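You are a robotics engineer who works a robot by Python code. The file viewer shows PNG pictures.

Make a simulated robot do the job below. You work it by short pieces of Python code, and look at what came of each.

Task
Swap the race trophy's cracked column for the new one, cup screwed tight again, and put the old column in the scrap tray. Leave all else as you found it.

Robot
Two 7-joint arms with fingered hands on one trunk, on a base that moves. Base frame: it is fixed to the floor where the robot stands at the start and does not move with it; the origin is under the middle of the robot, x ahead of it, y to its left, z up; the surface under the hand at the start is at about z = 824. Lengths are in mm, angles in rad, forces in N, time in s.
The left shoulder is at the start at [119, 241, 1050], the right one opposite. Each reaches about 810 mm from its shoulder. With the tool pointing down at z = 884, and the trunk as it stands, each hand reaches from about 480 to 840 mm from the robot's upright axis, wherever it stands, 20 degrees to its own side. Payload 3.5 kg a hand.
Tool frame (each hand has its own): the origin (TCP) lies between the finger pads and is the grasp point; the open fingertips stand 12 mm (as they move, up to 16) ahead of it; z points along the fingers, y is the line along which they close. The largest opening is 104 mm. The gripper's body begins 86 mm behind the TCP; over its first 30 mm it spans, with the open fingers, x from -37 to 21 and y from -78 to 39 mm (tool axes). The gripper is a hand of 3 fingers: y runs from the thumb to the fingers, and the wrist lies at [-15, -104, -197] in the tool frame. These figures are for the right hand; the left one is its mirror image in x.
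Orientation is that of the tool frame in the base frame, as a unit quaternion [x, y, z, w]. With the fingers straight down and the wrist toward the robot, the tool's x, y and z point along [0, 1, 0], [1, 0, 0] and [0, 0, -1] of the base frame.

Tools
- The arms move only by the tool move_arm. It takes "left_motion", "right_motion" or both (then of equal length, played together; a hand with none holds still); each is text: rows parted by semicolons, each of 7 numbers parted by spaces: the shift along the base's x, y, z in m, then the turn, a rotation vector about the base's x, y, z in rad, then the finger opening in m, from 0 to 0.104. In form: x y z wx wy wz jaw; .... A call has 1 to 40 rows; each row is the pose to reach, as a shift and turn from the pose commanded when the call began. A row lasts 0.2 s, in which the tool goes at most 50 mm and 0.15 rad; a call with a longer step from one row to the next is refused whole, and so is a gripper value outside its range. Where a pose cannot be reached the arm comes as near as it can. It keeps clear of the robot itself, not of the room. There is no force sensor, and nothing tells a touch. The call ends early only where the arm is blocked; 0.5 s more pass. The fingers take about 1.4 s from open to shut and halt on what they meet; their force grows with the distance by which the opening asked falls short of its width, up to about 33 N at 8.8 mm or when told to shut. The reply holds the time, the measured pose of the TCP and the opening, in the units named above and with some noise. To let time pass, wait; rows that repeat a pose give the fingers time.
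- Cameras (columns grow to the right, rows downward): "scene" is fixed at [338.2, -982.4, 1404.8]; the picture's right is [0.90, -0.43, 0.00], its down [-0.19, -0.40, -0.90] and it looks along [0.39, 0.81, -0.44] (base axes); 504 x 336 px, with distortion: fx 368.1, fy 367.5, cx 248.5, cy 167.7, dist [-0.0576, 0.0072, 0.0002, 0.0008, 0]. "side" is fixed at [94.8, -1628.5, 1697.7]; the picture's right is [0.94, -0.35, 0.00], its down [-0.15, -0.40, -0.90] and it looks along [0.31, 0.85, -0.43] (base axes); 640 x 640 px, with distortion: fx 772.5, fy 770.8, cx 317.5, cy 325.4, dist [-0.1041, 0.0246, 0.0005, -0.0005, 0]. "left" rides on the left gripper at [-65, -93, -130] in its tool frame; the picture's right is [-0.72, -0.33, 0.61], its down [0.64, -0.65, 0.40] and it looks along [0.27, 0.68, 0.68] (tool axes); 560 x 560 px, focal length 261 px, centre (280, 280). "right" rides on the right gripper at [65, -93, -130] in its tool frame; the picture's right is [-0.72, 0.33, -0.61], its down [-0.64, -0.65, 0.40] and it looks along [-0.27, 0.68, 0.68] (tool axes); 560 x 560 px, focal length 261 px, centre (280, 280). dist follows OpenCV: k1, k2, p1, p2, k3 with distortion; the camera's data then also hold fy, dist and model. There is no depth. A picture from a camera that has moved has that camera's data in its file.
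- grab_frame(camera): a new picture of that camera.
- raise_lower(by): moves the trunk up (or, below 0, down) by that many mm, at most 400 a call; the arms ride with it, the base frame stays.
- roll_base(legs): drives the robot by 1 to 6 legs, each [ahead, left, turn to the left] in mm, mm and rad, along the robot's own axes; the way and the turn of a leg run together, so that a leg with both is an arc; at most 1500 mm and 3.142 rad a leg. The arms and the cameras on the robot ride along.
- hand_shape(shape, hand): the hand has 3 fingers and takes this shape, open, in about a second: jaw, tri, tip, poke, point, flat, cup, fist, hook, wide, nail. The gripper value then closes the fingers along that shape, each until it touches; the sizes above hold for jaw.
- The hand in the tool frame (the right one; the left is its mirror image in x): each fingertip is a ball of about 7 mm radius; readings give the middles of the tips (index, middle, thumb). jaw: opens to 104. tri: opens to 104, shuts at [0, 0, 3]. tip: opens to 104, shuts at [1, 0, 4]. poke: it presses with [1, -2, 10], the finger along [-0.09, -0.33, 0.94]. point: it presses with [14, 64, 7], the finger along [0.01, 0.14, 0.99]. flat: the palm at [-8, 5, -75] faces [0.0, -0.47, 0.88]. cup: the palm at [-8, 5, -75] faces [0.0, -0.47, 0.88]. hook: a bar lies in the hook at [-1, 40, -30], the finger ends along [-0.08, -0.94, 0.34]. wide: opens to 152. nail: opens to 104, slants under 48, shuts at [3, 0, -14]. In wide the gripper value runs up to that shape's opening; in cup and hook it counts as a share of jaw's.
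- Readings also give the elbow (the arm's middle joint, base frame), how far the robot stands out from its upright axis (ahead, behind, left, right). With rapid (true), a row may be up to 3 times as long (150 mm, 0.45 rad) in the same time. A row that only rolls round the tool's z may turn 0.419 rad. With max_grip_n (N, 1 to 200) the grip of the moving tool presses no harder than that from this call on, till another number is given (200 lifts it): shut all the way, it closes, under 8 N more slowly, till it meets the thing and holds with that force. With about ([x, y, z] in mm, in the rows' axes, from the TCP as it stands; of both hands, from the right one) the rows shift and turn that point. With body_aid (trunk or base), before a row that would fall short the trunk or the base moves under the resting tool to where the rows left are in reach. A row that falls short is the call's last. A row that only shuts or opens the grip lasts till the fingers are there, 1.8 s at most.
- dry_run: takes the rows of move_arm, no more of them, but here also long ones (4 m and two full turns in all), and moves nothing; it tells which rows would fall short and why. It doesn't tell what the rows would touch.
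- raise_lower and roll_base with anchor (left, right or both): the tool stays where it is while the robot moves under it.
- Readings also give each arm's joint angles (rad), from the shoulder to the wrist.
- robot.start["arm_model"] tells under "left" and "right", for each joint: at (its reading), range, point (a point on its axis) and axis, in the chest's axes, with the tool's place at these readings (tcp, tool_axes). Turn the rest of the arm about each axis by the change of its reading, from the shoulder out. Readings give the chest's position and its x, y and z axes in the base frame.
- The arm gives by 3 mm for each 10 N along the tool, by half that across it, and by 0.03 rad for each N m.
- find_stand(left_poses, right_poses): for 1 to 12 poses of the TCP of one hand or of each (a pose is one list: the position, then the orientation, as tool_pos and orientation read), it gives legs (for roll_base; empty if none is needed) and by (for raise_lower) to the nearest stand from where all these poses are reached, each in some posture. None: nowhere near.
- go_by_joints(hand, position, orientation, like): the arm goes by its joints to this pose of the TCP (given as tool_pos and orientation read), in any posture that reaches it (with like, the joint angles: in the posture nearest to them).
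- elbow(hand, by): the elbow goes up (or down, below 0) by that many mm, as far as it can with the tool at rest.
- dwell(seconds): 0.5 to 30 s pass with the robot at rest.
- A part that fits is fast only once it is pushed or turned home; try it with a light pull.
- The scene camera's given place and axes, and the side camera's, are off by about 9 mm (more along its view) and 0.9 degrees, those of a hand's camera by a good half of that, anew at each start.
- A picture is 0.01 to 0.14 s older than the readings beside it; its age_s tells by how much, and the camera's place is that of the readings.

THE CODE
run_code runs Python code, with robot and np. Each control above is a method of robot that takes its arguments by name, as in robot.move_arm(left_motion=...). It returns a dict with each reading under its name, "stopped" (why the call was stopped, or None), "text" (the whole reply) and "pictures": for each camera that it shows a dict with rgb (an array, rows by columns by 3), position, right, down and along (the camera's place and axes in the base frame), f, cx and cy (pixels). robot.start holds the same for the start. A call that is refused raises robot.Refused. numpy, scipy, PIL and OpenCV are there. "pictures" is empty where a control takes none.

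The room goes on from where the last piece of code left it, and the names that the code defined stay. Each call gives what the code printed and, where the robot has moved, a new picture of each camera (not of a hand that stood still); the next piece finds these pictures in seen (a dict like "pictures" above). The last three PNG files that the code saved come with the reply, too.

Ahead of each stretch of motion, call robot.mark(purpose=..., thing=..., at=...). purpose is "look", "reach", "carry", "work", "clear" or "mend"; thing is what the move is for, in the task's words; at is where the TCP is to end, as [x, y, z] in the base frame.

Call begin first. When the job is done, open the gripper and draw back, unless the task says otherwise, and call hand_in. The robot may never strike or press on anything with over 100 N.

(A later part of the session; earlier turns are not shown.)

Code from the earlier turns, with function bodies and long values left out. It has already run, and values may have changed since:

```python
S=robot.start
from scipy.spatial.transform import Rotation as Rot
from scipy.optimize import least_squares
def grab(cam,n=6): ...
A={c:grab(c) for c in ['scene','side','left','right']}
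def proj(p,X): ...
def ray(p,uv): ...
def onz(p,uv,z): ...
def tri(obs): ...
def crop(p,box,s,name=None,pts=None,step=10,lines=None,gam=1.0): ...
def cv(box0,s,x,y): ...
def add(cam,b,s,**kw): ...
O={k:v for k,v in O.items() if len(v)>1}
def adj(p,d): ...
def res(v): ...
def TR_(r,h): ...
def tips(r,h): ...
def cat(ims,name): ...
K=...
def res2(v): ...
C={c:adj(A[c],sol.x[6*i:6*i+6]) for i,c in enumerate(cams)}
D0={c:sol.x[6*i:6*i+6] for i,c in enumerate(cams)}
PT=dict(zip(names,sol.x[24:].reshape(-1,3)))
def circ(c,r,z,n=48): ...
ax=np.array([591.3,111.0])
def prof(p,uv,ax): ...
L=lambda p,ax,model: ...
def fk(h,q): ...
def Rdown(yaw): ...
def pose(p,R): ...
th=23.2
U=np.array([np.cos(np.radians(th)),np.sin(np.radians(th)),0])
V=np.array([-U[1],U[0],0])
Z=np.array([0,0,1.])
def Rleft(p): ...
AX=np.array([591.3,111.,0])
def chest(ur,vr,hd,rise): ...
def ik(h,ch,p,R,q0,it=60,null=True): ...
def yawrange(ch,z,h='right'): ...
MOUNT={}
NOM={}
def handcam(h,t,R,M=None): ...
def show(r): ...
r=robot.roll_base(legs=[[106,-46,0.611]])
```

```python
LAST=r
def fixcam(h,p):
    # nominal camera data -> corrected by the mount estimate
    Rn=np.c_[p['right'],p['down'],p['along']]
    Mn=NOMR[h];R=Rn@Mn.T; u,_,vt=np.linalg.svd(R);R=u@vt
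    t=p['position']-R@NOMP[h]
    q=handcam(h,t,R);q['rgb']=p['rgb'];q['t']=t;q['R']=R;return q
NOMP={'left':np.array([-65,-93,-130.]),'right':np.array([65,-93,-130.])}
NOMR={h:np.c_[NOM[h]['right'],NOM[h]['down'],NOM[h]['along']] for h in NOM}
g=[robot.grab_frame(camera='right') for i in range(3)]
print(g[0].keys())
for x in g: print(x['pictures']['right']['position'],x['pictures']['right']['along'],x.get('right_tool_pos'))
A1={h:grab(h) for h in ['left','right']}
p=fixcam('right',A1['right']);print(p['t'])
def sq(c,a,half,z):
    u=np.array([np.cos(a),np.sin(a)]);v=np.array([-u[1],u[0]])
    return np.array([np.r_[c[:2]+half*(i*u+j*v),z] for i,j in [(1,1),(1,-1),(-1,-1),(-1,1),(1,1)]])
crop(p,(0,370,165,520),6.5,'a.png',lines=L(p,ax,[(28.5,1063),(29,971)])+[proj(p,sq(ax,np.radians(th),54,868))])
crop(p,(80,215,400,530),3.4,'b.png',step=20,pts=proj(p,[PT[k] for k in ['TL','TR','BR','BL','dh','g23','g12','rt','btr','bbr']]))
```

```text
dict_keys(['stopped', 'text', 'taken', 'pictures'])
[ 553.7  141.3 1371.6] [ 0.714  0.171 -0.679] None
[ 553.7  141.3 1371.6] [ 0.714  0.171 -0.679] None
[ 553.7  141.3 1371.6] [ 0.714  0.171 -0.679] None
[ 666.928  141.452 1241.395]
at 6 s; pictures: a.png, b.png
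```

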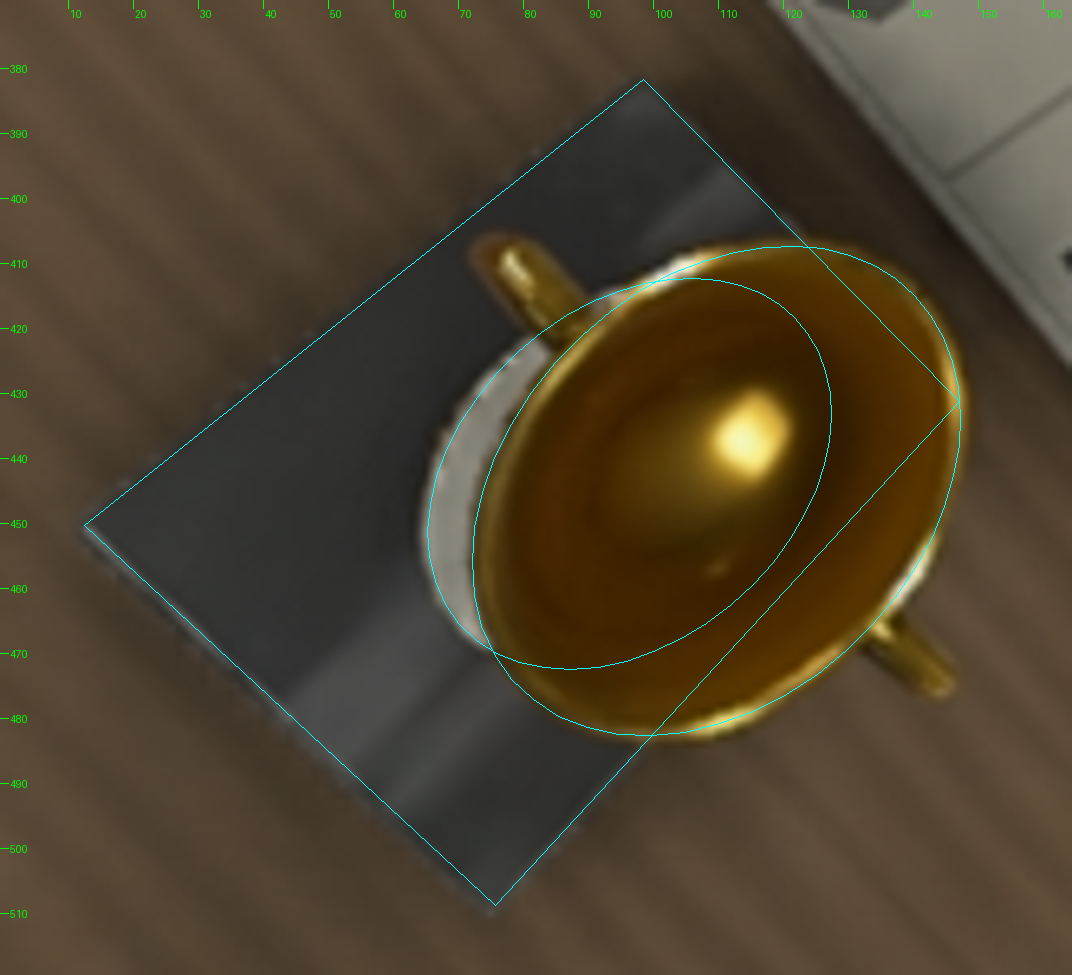

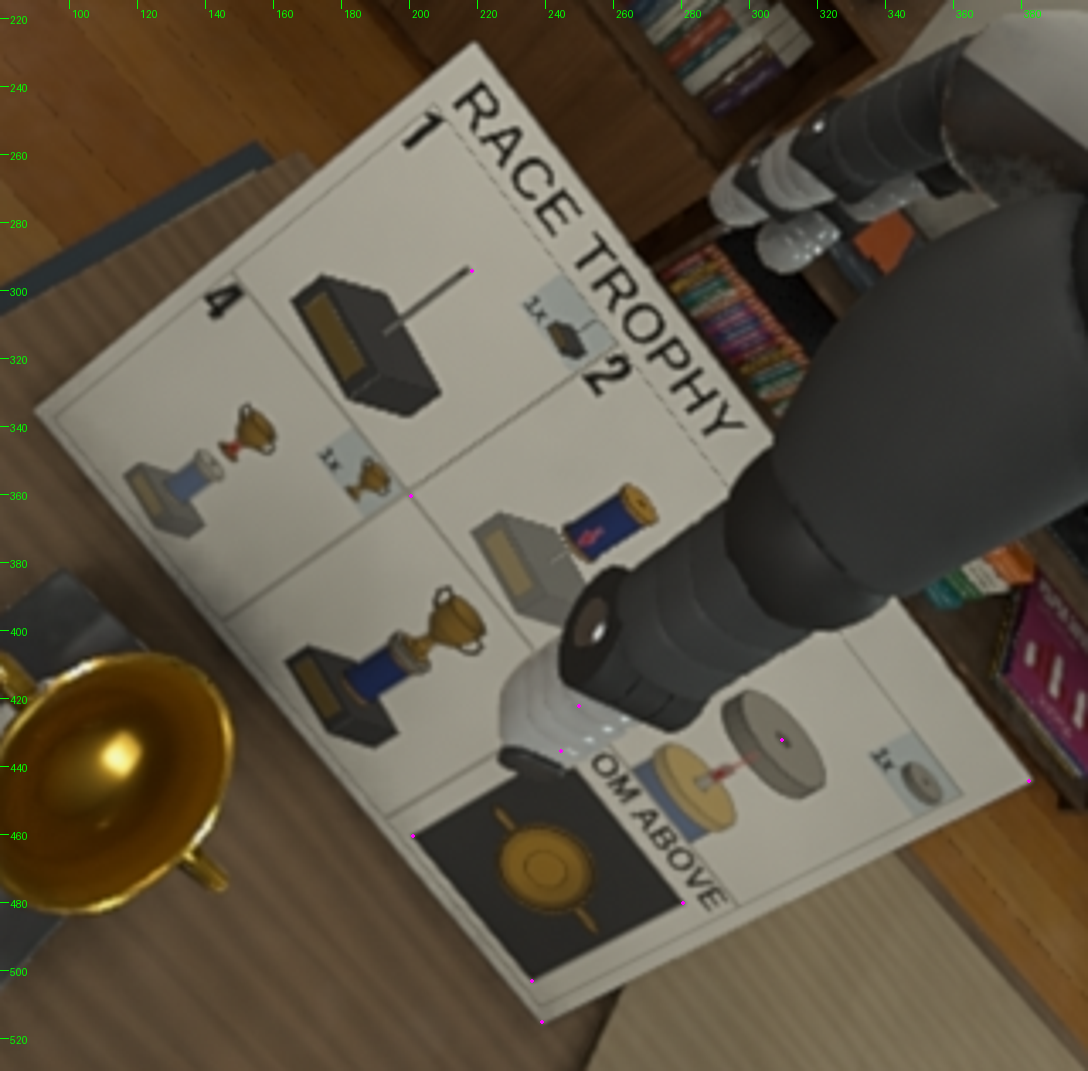

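```python
from scipy.spatial.transform import Slerp
CMD={}
CMD['right']=[np.array([667.3,141.3,1240.5]),Rdown(np.degrees(2*np.arctan2(.886,.463))-90),104.]
CMD['left']=[np.array([424.9,443.1,1240.]),Rdown(np.degrees(2*np.arctan2(.886,.463))-90),104.]
def mkpath(h,wps,vmax=42,wmax=.13,n=None,smooth=0,ease=True):
    """wps: list of (p,R,jaw); returns list of poses with eased speed"""
    W=[tuple(CMD[h])]+[(np.array(p,float),R,j) for p,R,j in wps]
    d=[max(np.linalg.norm(b[0]-a[0])/vmax,Rot.from_matrix(b[1]@a[1].T).magnitude()/wmax,1e-3) for a,b in zip(W,W[1:])]
    s=np.r_[0,np.cumsum(d)];T=s[-1]
    N=n or max(2,int(np.ceil(T))+(2 if ease else 0))
    w=np.ones(N)
    if ease and N>=5: w[0]=w[-1]=.3;w[1]=w[-2]=.7
    elif ease and N>=3: w[0]=w[-1]=.5
    u=np.cumsum(w)/w.sum()*T;u[-1]=T
    sl=Slerp(s,Rot.from_matrix([x[1] for x in W]));Ps=np.array([x[0] for x in W]);Js=[x[2] for x in W]
    def P(t): return np.array([np.interp(t,s,Ps[:,k]) for k in range(3)])
    out=[]
    for t in u:
        hw=min(smooth,t,T-t)
        p=np.mean([P(t+x) for x in np.linspace(-hw,hw,9)],0)
        out.append((p,sl([min(t,T)])[0].as_matrix(),float(np.interp(t,s,Js))))
    return out
def rows(h,path):
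    p0,R0,_=CMD[h];o=[];prev=np.zeros(3)
    for p,R,j in path:
        w=Rot.from_matrix(R@R0.T).as_rotvec();a=np.linalg.norm(w)
        if a>1e-6:
            alt=w/a*(a-2*np.pi)
            if np.linalg.norm(alt-prev)<np.linalg.norm(w-prev): w=alt
        prev=w
        o.append(' '.join('%.5f'%x for x in np.r_[(p-p0)/1000,w,j/1000]))
    return '; '.join(o)
LOG=[]
def run(left=None,right=None,dry=False,**kw):
    global LAST
    if left and right:
        n=max(len(left),len(right));left=left+[left[-1]]*(n-len(left));right=right+[right[-1]]*(n-len(right))
    a={}
    if left:a['left_motion']=rows('left',left)
    if right:a['right_motion']=rows('right',right)
    if dry: 
        r=robot.dry_run(**a);print(r['text']);return r
    r=robot.move_arm(**a,**kw);LAST=r
    for h,pa in [('left',left),('right',right)]:
        if pa: CMD[h]=list(pa[-1])
    print('t',r['t'],'stopped',r['stopped'])
    for h in ['left','right']:
        t,R=TR_(r,h)
        print(h,t,'dev',(t-CMD[h][0]).round(1),np.degrees(Rot.from_matrix(R@CMD[h][1].T).as_rotvec()).round(2),'grip',r[h+'_grip_width'],'q',np.array(r[h+'_joint angles']).round(2))
    LOG.append(({h:list(CMD[h]) for h in CMD},{k:v for k,v in r.items() if k!='pictures'}))
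    return r
RL=Rleft(22);GL=AX+V*32+Z*852
Y0=-12
robot.mark(purpose='reach',thing='trophy base (left hand) and cup (right hand)',at=list(GL-RL[:,2]*90))
r=robot.hand_shape(shape='wide',hand='left');print(r['text'])
CMD['left'][2]=152
pl=mkpath('left',[(GL-RL[:,2]*150+Z*25,RL,130),(GL-RL[:,2]*90,RL,130)],smooth=1.5)
pr=mkpath('right',[(AX+Z*1105,Rdown(Y0),104)],n=len(pl))
print(len(pl));run(pl,pr,dry=True)
```

```text
t: 6.6
left_tool_pos: [425.0, 442.8, 1240.2]
left_orientation: [0.463, 0.886, 0.0, 0.0]
left_grip_width: 150.1
left_shape: wide
left_fingertips: [[-6.2, 82.0, -13.7], [11.2, 80.5, -12.2], [-1.9, -82.7, -14.0]]
left_joint angles: [1.972, 0.754, -1.304, 1.785, 1.333, -1.649, 0.99]
left_elbow: [101.3, 500.0, 1320.0]
right_tool_pos: [668.0, 141.2, 1239.7]
right_orientation: [0.463, 0.886, -0.001, -0.001]
right_grip_width: 103.6
right_shape: jaw
right_fingertips: [[5.3, 58.3, 2.3], [-10.3, 58.6, 3.6], [0.3, -58.1, 1.9]]
right_joint angles: [1.904, 0.686, -1.23, 1.67, 1.264, -1.669, 0.916]
right_elbow: [591.9, -178.6, 1306.7]
trunk travel left (down, up): [-337.0, 417.0]
robot x, y, heading: [116.1, -10.7, 0.605]
stands out: [619.0, 240.0, 497.0, 484.0]
chest position: [141.1, 7.9, 1242.0]
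chest axes: [[0.8159, 0.5695, -0.0996], [-0.5723, 0.82, 0.0], [0.0817, 0.057, 0.995]]
13
every row is in reach
left fingertips at the last pose, as now bent (base frame): [[617.0, 259.0, 896.0], [614.0, 263.0, 880.0], [465.0, 196.0, 893.0]]
right fingertips at the last pose, as now bent (base frame): [[649.0, 105.0, 1102.0], [646.0, 88.0, 1101.0], [533.0, 123.0, 1103.0]]
at 7 s; pictures: scene, left, side
```

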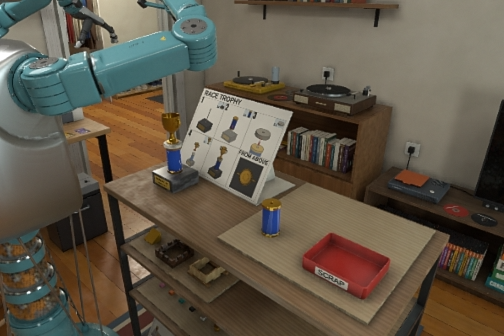

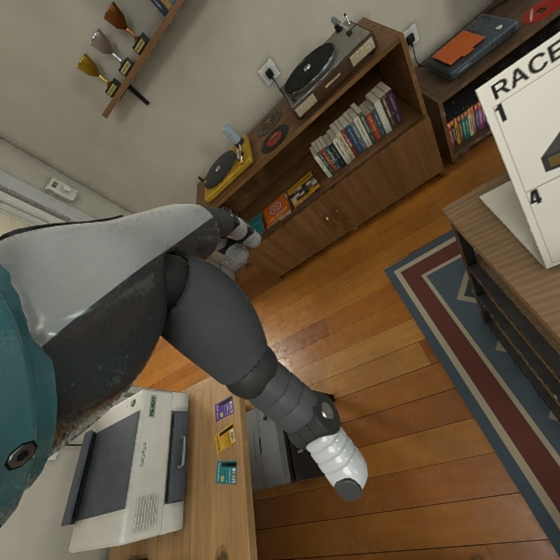

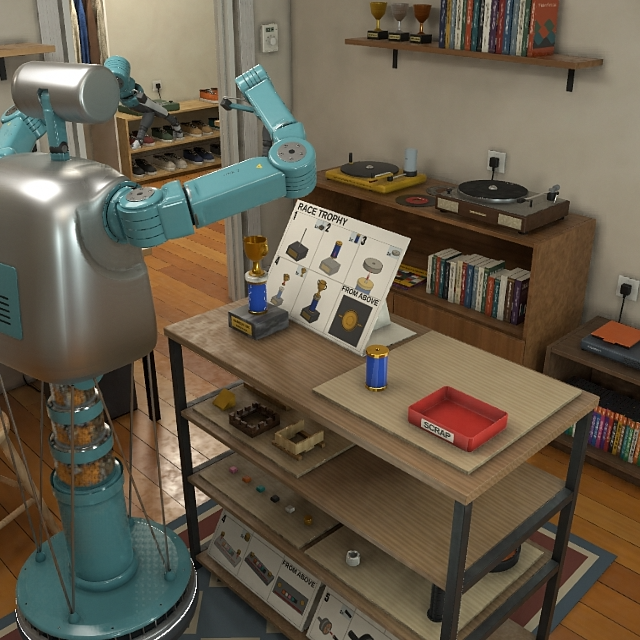

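```python
CMD['left'][0]=np.array([424.9,443.,1240.]);CMD['right'][0]=np.array([667.7,141.3,1240.])
r=run(pl,pr);print(r['left_fingertips'],r['right_fingertips'],r['chest position'])
```

```text
t 9.8 stopped None
left [546.7 216.9 884.3] dev [ 0.9 -0.2 -1.4] [-0.23  0.01  0.08] grip 130.2 q [ 0.74  0.42 -1.17  1.4   1.83 -0.23  0.21]
right [ 590.9  110.6 1105.8] dev [-0.4 -0.4  0.8] [-0.32  0.03  0.23] grip 103.6 q [ 2.1   0.54 -1.84  2.02  1.37 -1.78  2.21]
[[-6.4, 71.1, -5.2], [10.8, 72.6, -4.2], [-0.2, -73.3, -5.4]] [[5.3, 58.3, 2.3], [-10.3, 58.6, 3.6], [0.3, -58.1, 1.9]] [141.1, 7.8, 1242.0]
at 10 s; pictures: scene, right, left, side
```

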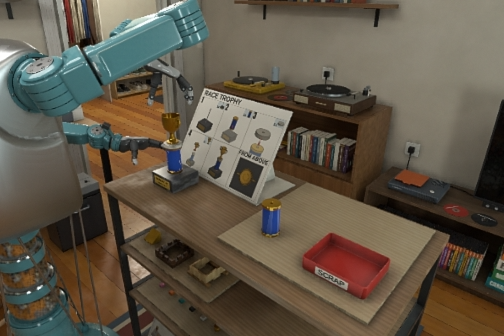

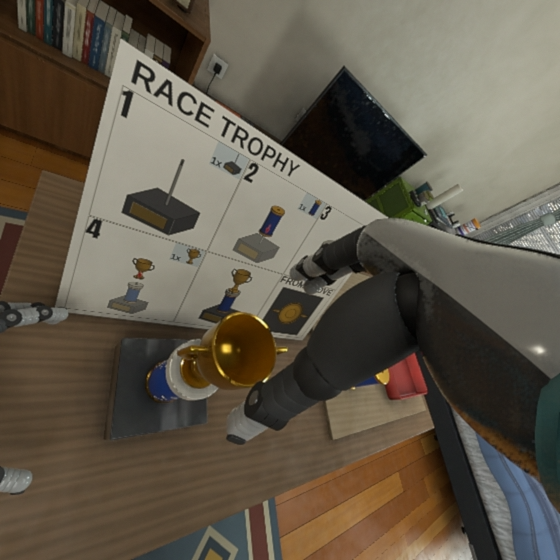

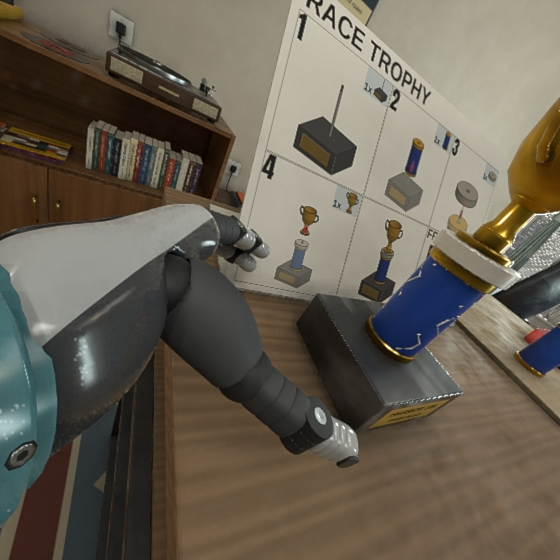

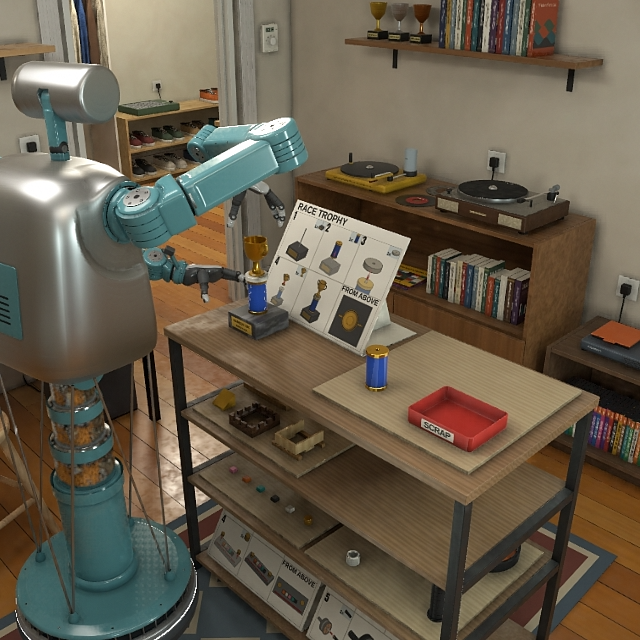

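```python
A2={h:grab(h) for h in ['left','right']};R2=r
pL=fixcam('left',A2['left']);pR=fixcam('right',A2['right']);print(pL['t'],pR['t'])
mod=[(28.7,1063),(29.3,972),(29.3,960),(19.5,972),(24.5,868)]
bp=[PT[k] for k in ['TL','TR','BR','BL','dh','g23','g12','rt','btr','bbr']]
crop(pL,(285,180,560,445),4,'a.png',step=20,lines=L(pL,ax,mod)+[proj(pL,sq(ax,np.radians(th),54,z)) for z in (868,825)],pts=proj(pL,bp))
crop(pR,(95,270,325,450),5,'b.png',step=20,lines=L(pR,ax,mod)+[proj(pR,sq(ax,np.radians(th),54,z)) for z in (868,)],pts=proj(pR,bp))
crop(pL,(250,40,520,310),4,'c.png',step=20,pts=proj(pL,bp))
```

```text
[547.441 214.522 884.248] [ 590.785  110.92  1106.552]
at 10 s; pictures: a.png, b.png, c.png
```

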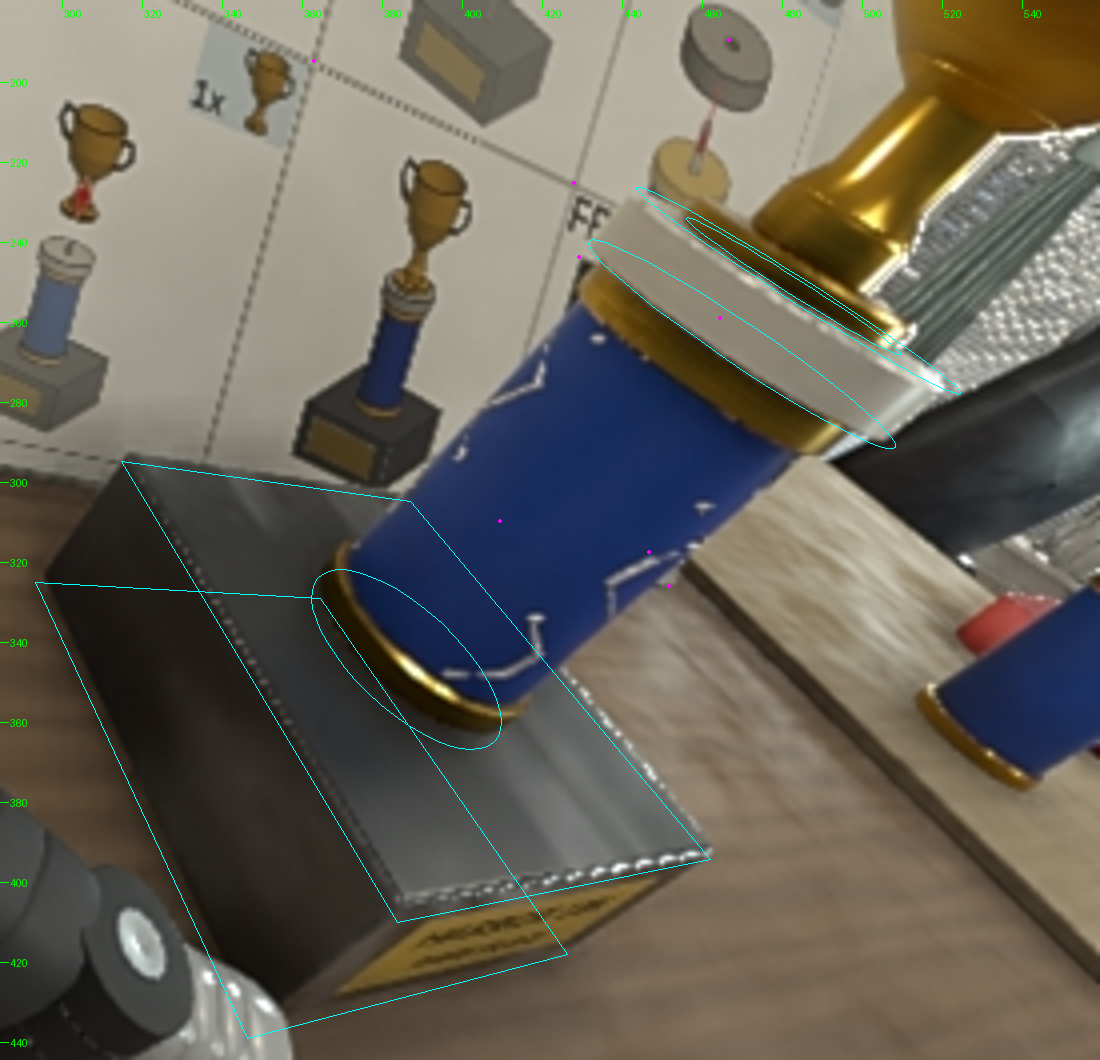

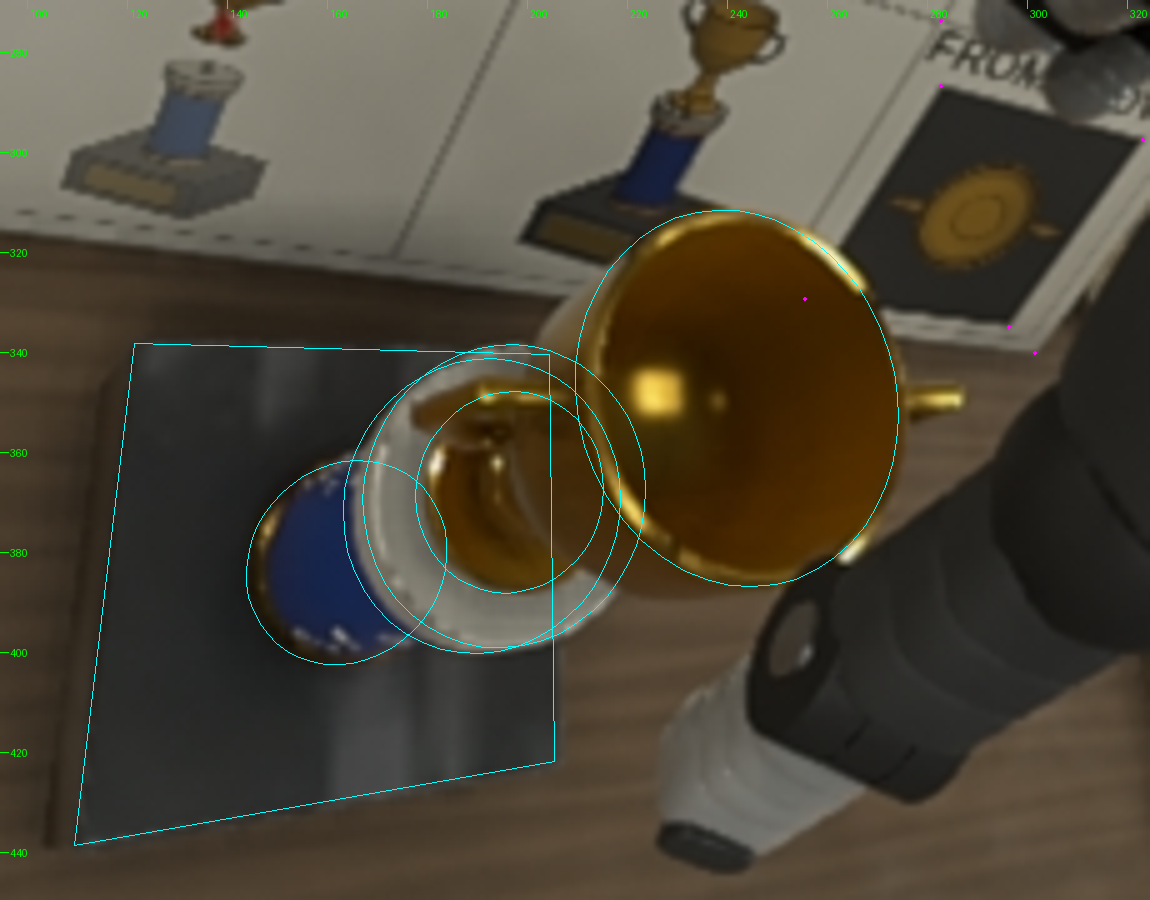

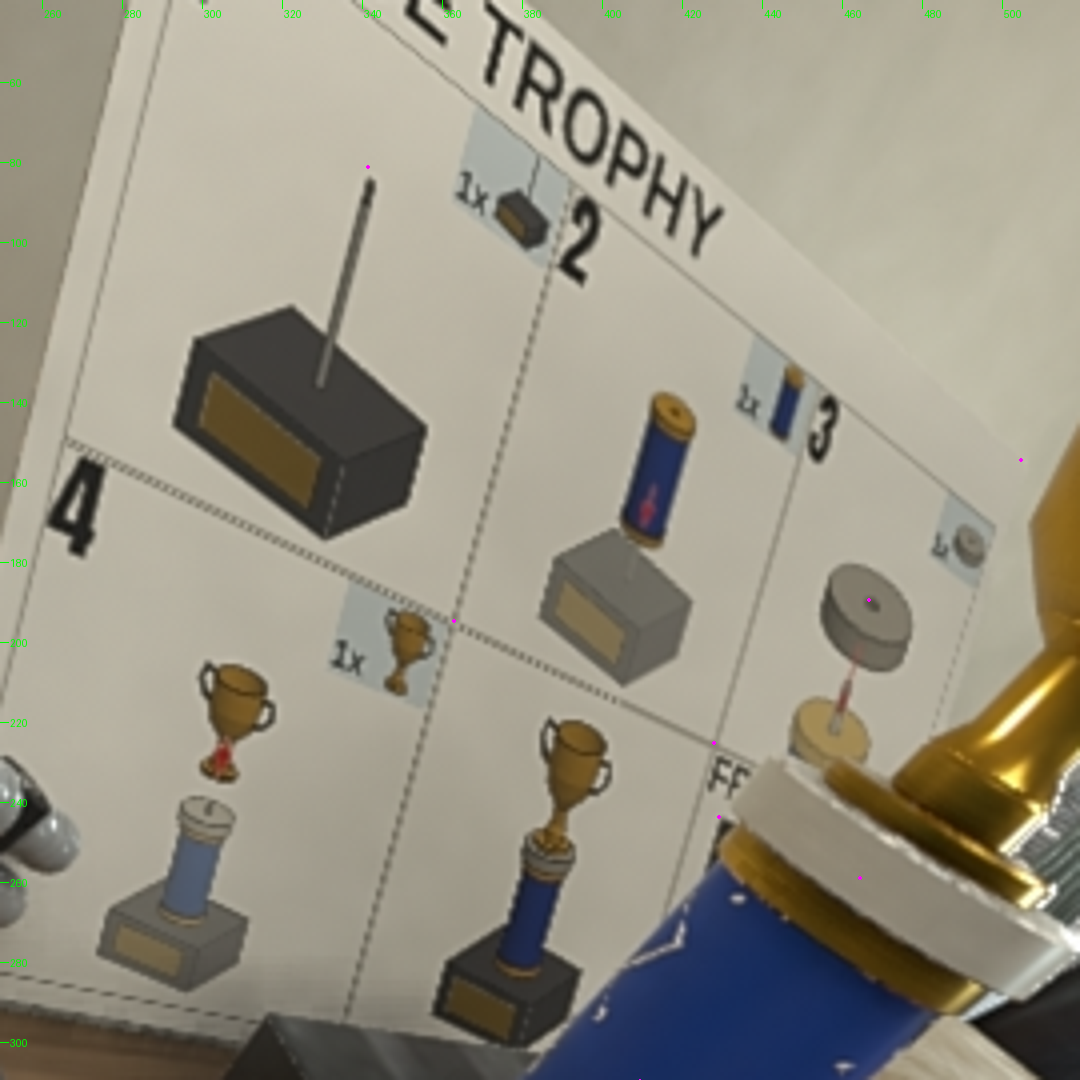

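```python
VIEWS={}
def addview(name,h,pic,read,cmd=None):
    q=fixcam(h,pic);t1,R1=TR_(read,h)
    ts=[q['t'],t1]+([cmd[0]] if cmd is not None else [])
    Rs=[q['R'],R1]
    VIEWS[name]=dict(h=h,t=np.mean(ts,0),R=Rot.from_matrix(Rs).mean().as_matrix(),rgb=pic['rgb'])
addview('left','left',A['left'],S);addview('right','right',A['right'],S)
addview('R1','right',A1['right'],dict(right_tool_pos=[667.8,141.3,1239.7],right_orientation=[0.463,0.886,-0.001,-0.001]))
addview('L2','left',A2['left'],R2,CMD['left']);addview('R2','right',A2['right'],R2,CMD['right'])
add('R1',(80,215),3.4,rt=(467,270),g12=(408,495),dh=(783,740),BL=(412,836),BR=(531,981),TR=(685,905),btr=(1031,781),bbr=(541,1022))
add('R1',(0,370),6.5,bBL=(643,80),bFL=(83,523),bFR=(496,912))
add('L2',(250,40),4,rt=(371,180),g12=(453,622),g23=(716,745),dh=(873,604),TL=(722,819))
add('L2',(285,180),4,bBL=(130,455),bFL=(400,900),bFR=(712,852),bBL0=(43,575))
add('R2',(95,270),5,TL=(941,85),TR=(1143,140),BR=(1008,325),bbr=(1034,351),bBL=(138,341),bFL=(78,843),bFR=(560,762))
add('left',(370,235),7,bBL=(173,712))
add('side',(215,225),9,bFL0=(126,915),bFR0=(366,1037),bBR0=(664,912))
CO=[]
def addc(view,b,s,name,*pts):
    for x in pts: CO.append((view,name,cv(b,s,*x)))
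addc('R1',(0,370),6.5,'rim',(790,240),(968,410),(660,741),(472,560))
addc('R2',(95,270),5,'rim',(730,209),(906,410),(750,588),(583,380))
addc('left',(370,235),7,'rim',(285,160),(446,300),(245,466),(85,330))
addc('L2',(285,180),4,'cb',(333,575),(490,731),(385,685))
addc('R2',(95,270),5,'cb',(248,570))
addc('L2',(285,180),4,'db',(591,240),(883,440),(720,355))
addc('L2',(285,180),4,'dt',(638,190),(950,383))
addc('R2',(95,270),5,'dt',(520,341),(510,650))
def polyd(Pl,uv):
    a=Pl[:-1];b=Pl[1:];ab=b-a;t=np.clip(((uv-a)*ab).sum(1)/(ab*ab).sum(1),0,1);d=a+ab*t[:,None]-uv
    n=np.linalg.norm(d,axis=1);i=n.argmin();return n[i]*np.sign(ab[i,0]*d[i,1]-ab[i,1]*d[i,0])
def madj(M,d):
    R=Rot.from_rotvec(d[3:6]).as_matrix();return dict(position=M['position']+d[:3],**{k:R@M[k] for k in ['right','down','along']})
NOM0={}
for h,s in [('left',-1),('right',1)]:
    Rn=(NOMR['right']+np.diag([-1,1,1])@NOMR['left']@np.diag([-1,1,1]))/2;u,_,vt=np.linalg.svd(Rn);Rn=u@vt
    if s<0:Rn=np.diag([-1,1,1])@Rn@np.diag([-1,1,1])
    NOM0[h]=dict(position=NOMP[h],right=Rn[:,0],down=Rn[:,1],along=Rn[:,2]);NOMR[h]=Rn
free=[k for k in O if not k.startswith(('bB','bF')) and k!='cup']
vn=list(VIEWS)
TIPOBS=[(c,np.array(S[c+'_fingertips'][i]),K[j][2],K[j][3]) for j,(c,i) in enumerate([('left',0),('left',1),('left',2),('right',0),('right',1),('right',2)])]
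def unpack(v):
    M={'left':madj(NOM0['left'],v[12:18]),'right':madj(NOM0['right'],v[18:24])}
    Cm={'scene':adj(A['scene'],v[:6]),'side':adj(A['side'],v[6:12])}
    for i,n in enumerate(vn):
        d=v[24+6*i:30+6*i];w=VIEWS[n]
        Cm[n]=handcam(w['h'],w['t']+d[:3],Rot.from_rotvec(d[3:]).as_matrix()@w['R'],M[w['h']]);Cm[n]['rgb']=w['rgb']
    o=24+6*len(vn);g=v[o:o+13];X=dict(zip(free,v[o+13:].reshape(-1,3)))
    for z,suf in [(g[4],''),(g[5],'0')]:
        q=sq(g[:2],g[2],g[3],z)
        for k,x in zip(['bBL','bBR','bFR','bFL'],q):X[k+suf]=x
    X['cup']=np.r_[g[:2],g[7]]
    cir=dict(rim=(g[6],g[7]),cb=(g[8],g[4]),db=(g[9],g[10]),dt=(g[9],g[11]))
    return M,Cm,g,X,cir
def res3(v):
    M,Cm,g,X,cir=unpack(v);r=[]
    for k in O:
        for c,uv in O[k].items(): r+=list((proj(Cm[c],X[k])[0]-uv)/(0.8 if k.startswith(('bB','bF')) else .4))
    for c,k,uv in CO: r.append(polyd(proj(Cm[c],circ(g[:2],*cir[k],n=60)),uv)/.5)
    for c,x,uv,s in K[6:]: r+=list((proj(Cm[c],x)[0]-uv)/s)
    for h,x,uv,s in TIPOBS: r+=list((proj(handcam(h,np.zeros(3),np.eye(3),M[h]),x)[0]-uv)/(s*1.5))
    for i in range(4):
        s=1.5 if i<2 else .6
        r+=list(v[6*i:6*i+3]/(6*s))+list(v[6*i+3:6*i+6]/(0.01*s))
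    for i in range(len(vn)):
        d=v[24+6*i:30+6*i];r+=list(d[:3]/.7)+list(d[3:]/.002)
    r.append(g[12])
    return np.array(r)
v0=np.r_[D0['scene'],D0['side'],np.zeros(12+6*len(vn)),[592,110,np.radians(23.2),54,870,826,28.7,1063,24.5,29,960,972,0],np.ravel([PT[k] for k in free])]
sol3=least_squares(res3,v0,loss='soft_l1',x_scale='jac',max_nfev=30)
M,Cm,g,X,cir=unpack(sol3.x)
print(sol3.x[:24+6*len(vn)].reshape(-1,6),g,np.degrees(g[2]),np.sqrt(np.mean(sol3.fun**2)))
print({k:X[k].round(1) for k in ['ch','mc','t1','t2','t3','t4','bbr']})
```

```text
[[ 0.04   1.711  2.418  0.006 -0.016  0.004]
 [ 5.246 26.24  -3.277 -0.006  0.003 -0.009]
 [ 6.743 -1.628 -0.008 -0.003  0.002  0.001]
 [ 3.133 -2.831 -1.228 -0.001 -0.004 -0.011]
 [ 0.095  0.236 -0.103  0.001  0.    -0.   ]
 [-0.355  0.033  0.513  0.     0.     0.001]
 [ 0.037 -0.36  -0.046  0.    -0.001  0.001]
 [-0.472 -0.141  0.125 -0.001 -0.     0.001]
 [ 0.347  0.335 -0.175 -0.     0.    -0.001]] [ 592.038  110.697    0.398   53.737  870.013  826.881   28.985 1063.273   23.159   29.576  960.302  972.957    0.   ] 22.79541141452294 0.6462568607234956
{'ch': array([ 741.7, -279.7,  924.6]), 'mc': array([ 606.1, -242. ,  832.9]), 't1': array([ 856.2, -386. ,  868.4]), 't2': array([ 915. , -529.7,  870.2]), 't3': array([ 797.1, -580.2,  871.4]), 't4': array([ 737.4, -435.8,  870.2]), 'bbr': array([ 771.8, -132.5,  828.7])}
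at 10 s; pictures: none, as the robot has not moved
```

```python
MOUNT=M;C['scene']=Cm['scene'];C['side']=Cm['side']
ax=g[:2].copy();AX=np.r_[ax,0];th=22.8
U=np.array([np.cos(np.radians(th)),np.sin(np.radians(th)),0]);V=np.array([-U[1],U[0],0])
RL=Rleft(22);GL=AX+V*30+Z*854
robot.mark(purpose='reach',thing='trophy base (left hand) and cup (right hand)',at=list(GL))
pl=mkpath('left',[(GL,RL,126)],vmax=22)
pr=mkpath('right',[(AX+Z*1056,Rdown(Y0),84)],n=len(pl))
pl+= [(GL,RL,0)];pr+=[pr[-1]]
r=run(pl,pr);print(r['left_fingertips'],r['right_fingertips'])
```

```text
t 12.5 stopped None
left [578.6 139.9 853.4] dev [-1.8  1.5 -0.6] [ 0.23  0.01 -0.24] grip 120.7 q [ 0.71  0.18 -1.19  1.19  1.77 -0.18  0.16]
right [ 590.7  111.6 1058.2] dev [-1.3  0.9  2.2] [-0.32  0.03  0.23] grip 82.5 q [ 2.01  0.53 -1.91  2.04  1.28 -1.72  2.28]
[[-6.4, 67.5, -3.0], [11.4, 59.4, 3.5], [0.4, -70.7, -5.2]] [[5.6, 49.6, 3.8], [-11.1, 49.1, 4.1], [0.7, -49.9, 3.3]]
at 13 s; pictures: scene, right, left, side
```

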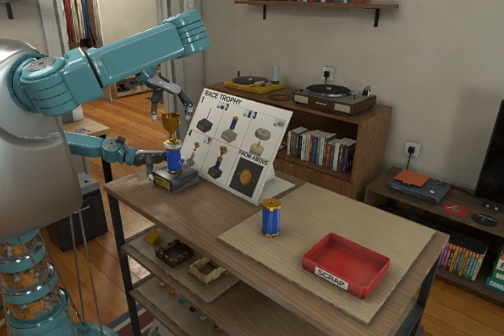

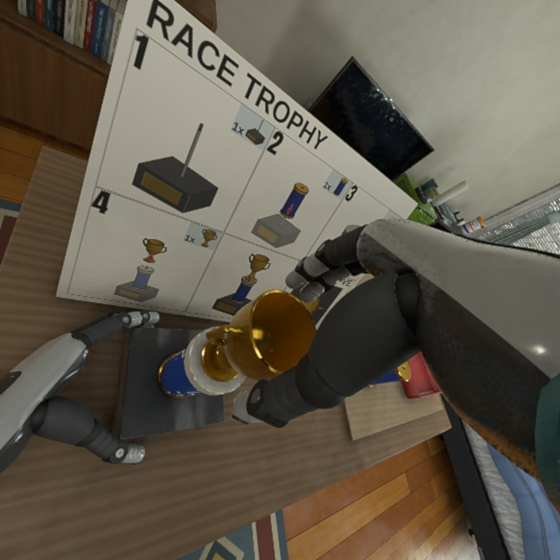

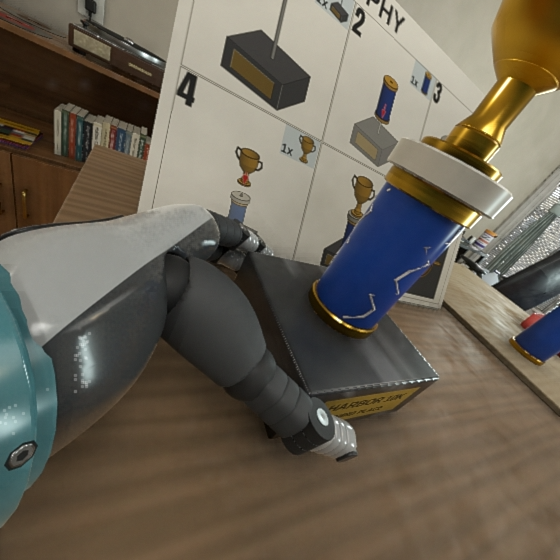

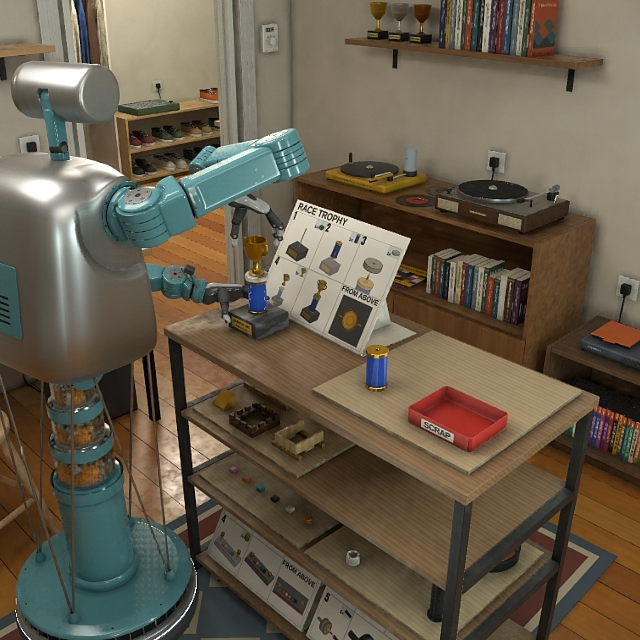

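```python
A3={h:grab(h) for h in ['left','right','side','scene']}
pL=fixcam('left',A3['left']);pR=fixcam('right',A3['right']);print(pL['t'],pR['t'])
mod=[(29,1063.3),(29.5,973),(29.5,960.3),(24.5,871)]
bx=lambda p,zs=(870,826):[proj(p,sq(ax,np.radians(th),53.7,z)) for z in zs]
crop(pR,(20,280,340,490),3.8,'a.png',step=20,lines=L(pR,ax,mod)+bx(pR),gam=.7)
crop(pL,(190,120,530,480),3,'b.png',step=20,lines=L(pL,ax,mod)+bx(pL),gam=.7)
crop(A3['side'],(195,270,305,350),9,'c.png',gam=.8)
```

```text
[579.833 139.235 853.763] [ 589.826  110.462 1057.246]
at 13 s; pictures: a.png, b.png, c.png
```

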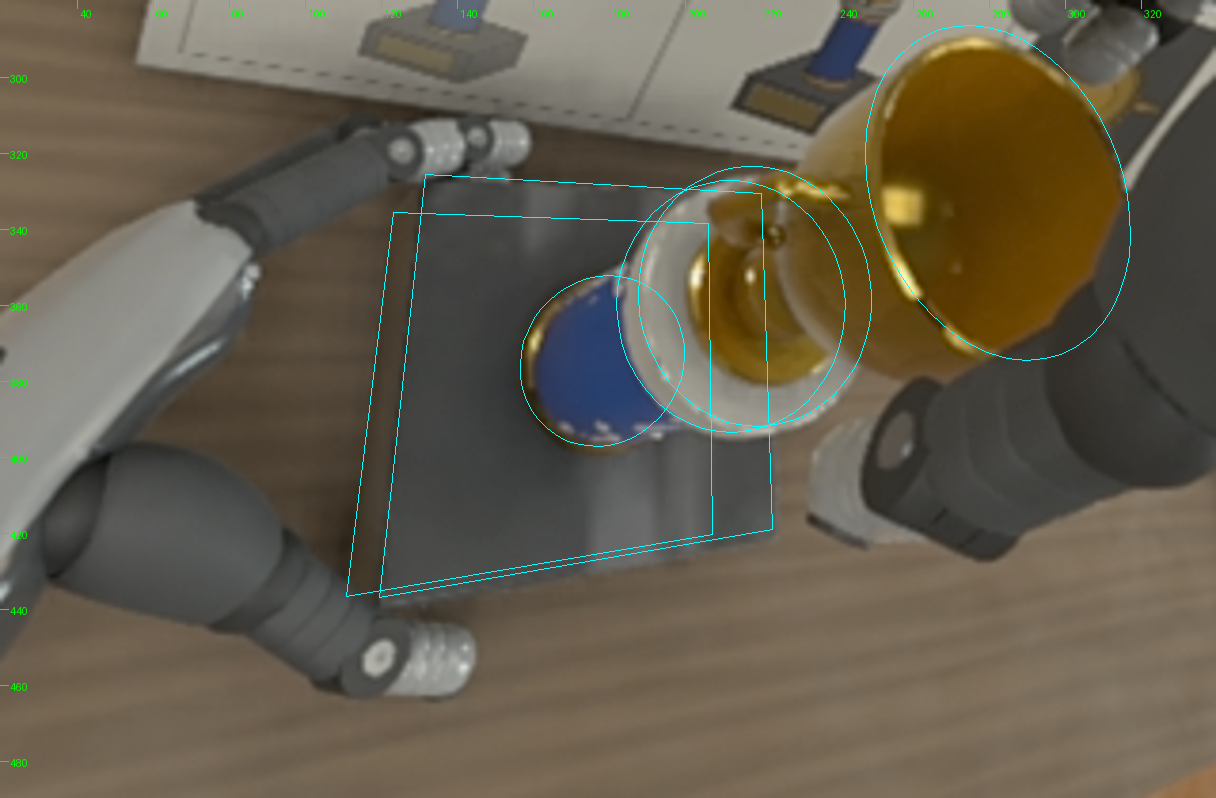

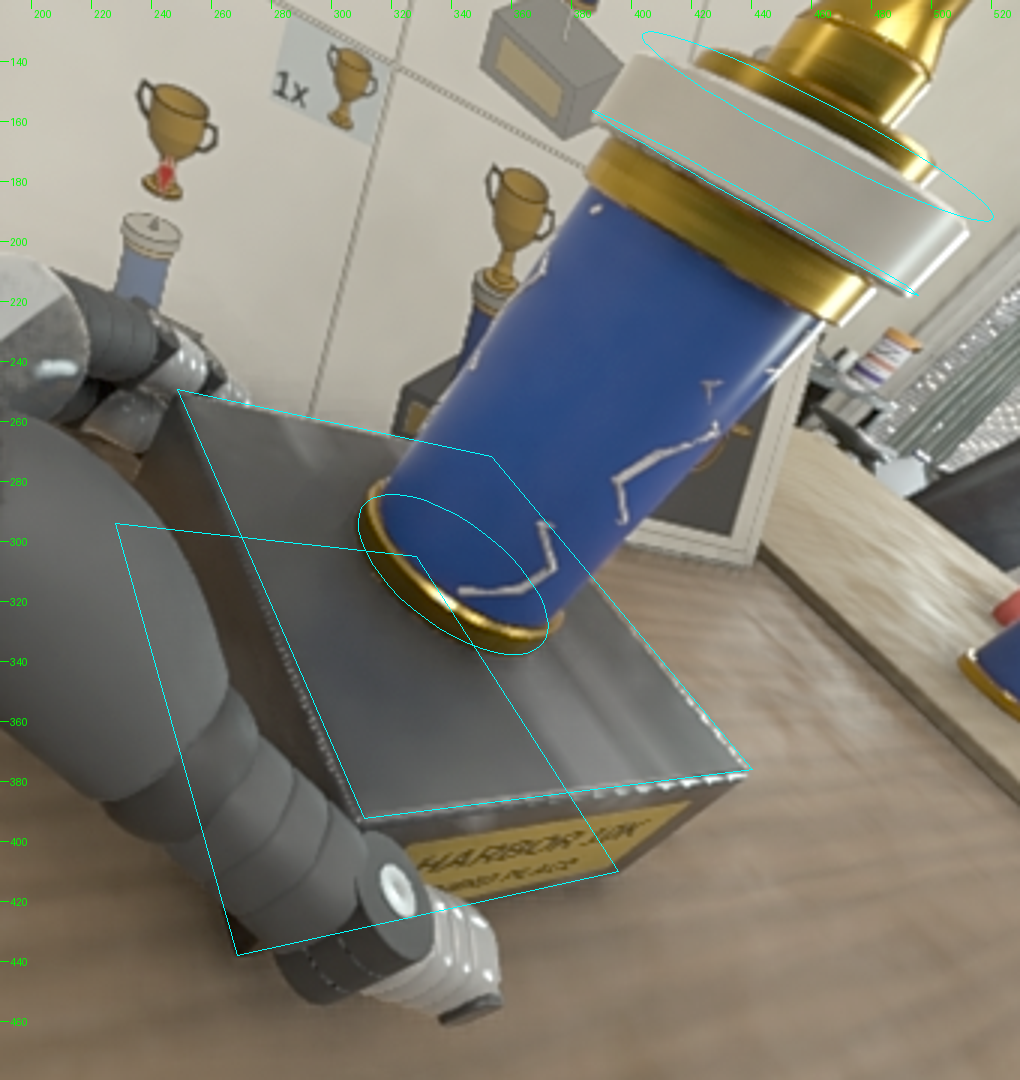

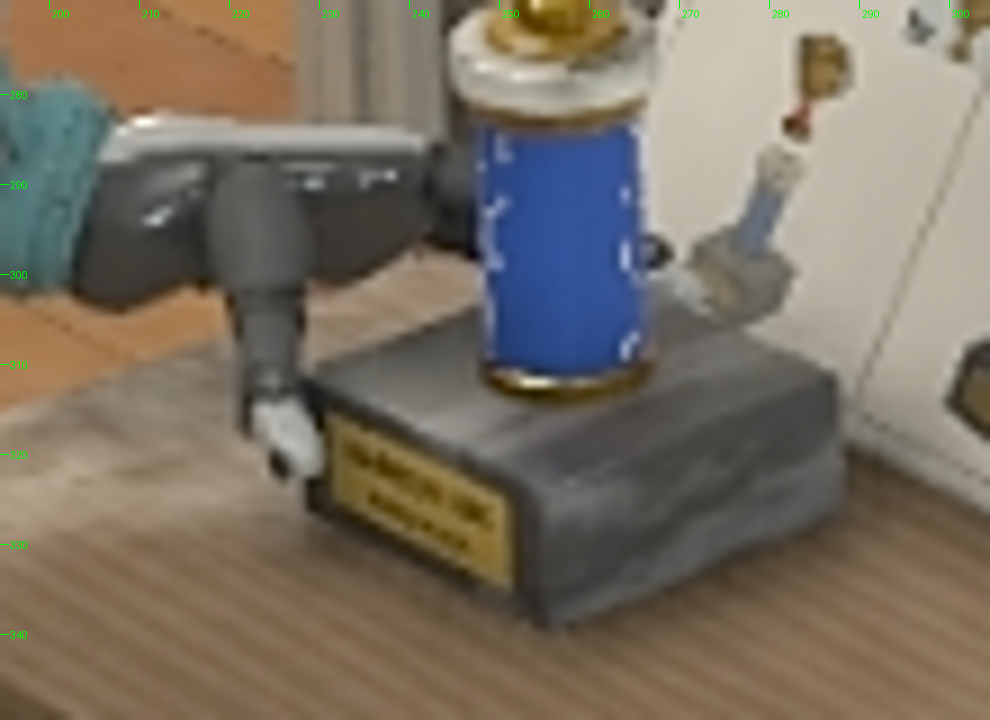

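```python
R3=r
crop(pR,(175,275,325,405),8,'a.png',step=10,gam=.8)
crop(pL,(370,0,560,245),4.5,'b.png',step=10)
```

```text
at 13 s; pictures: a.png, b.png
```

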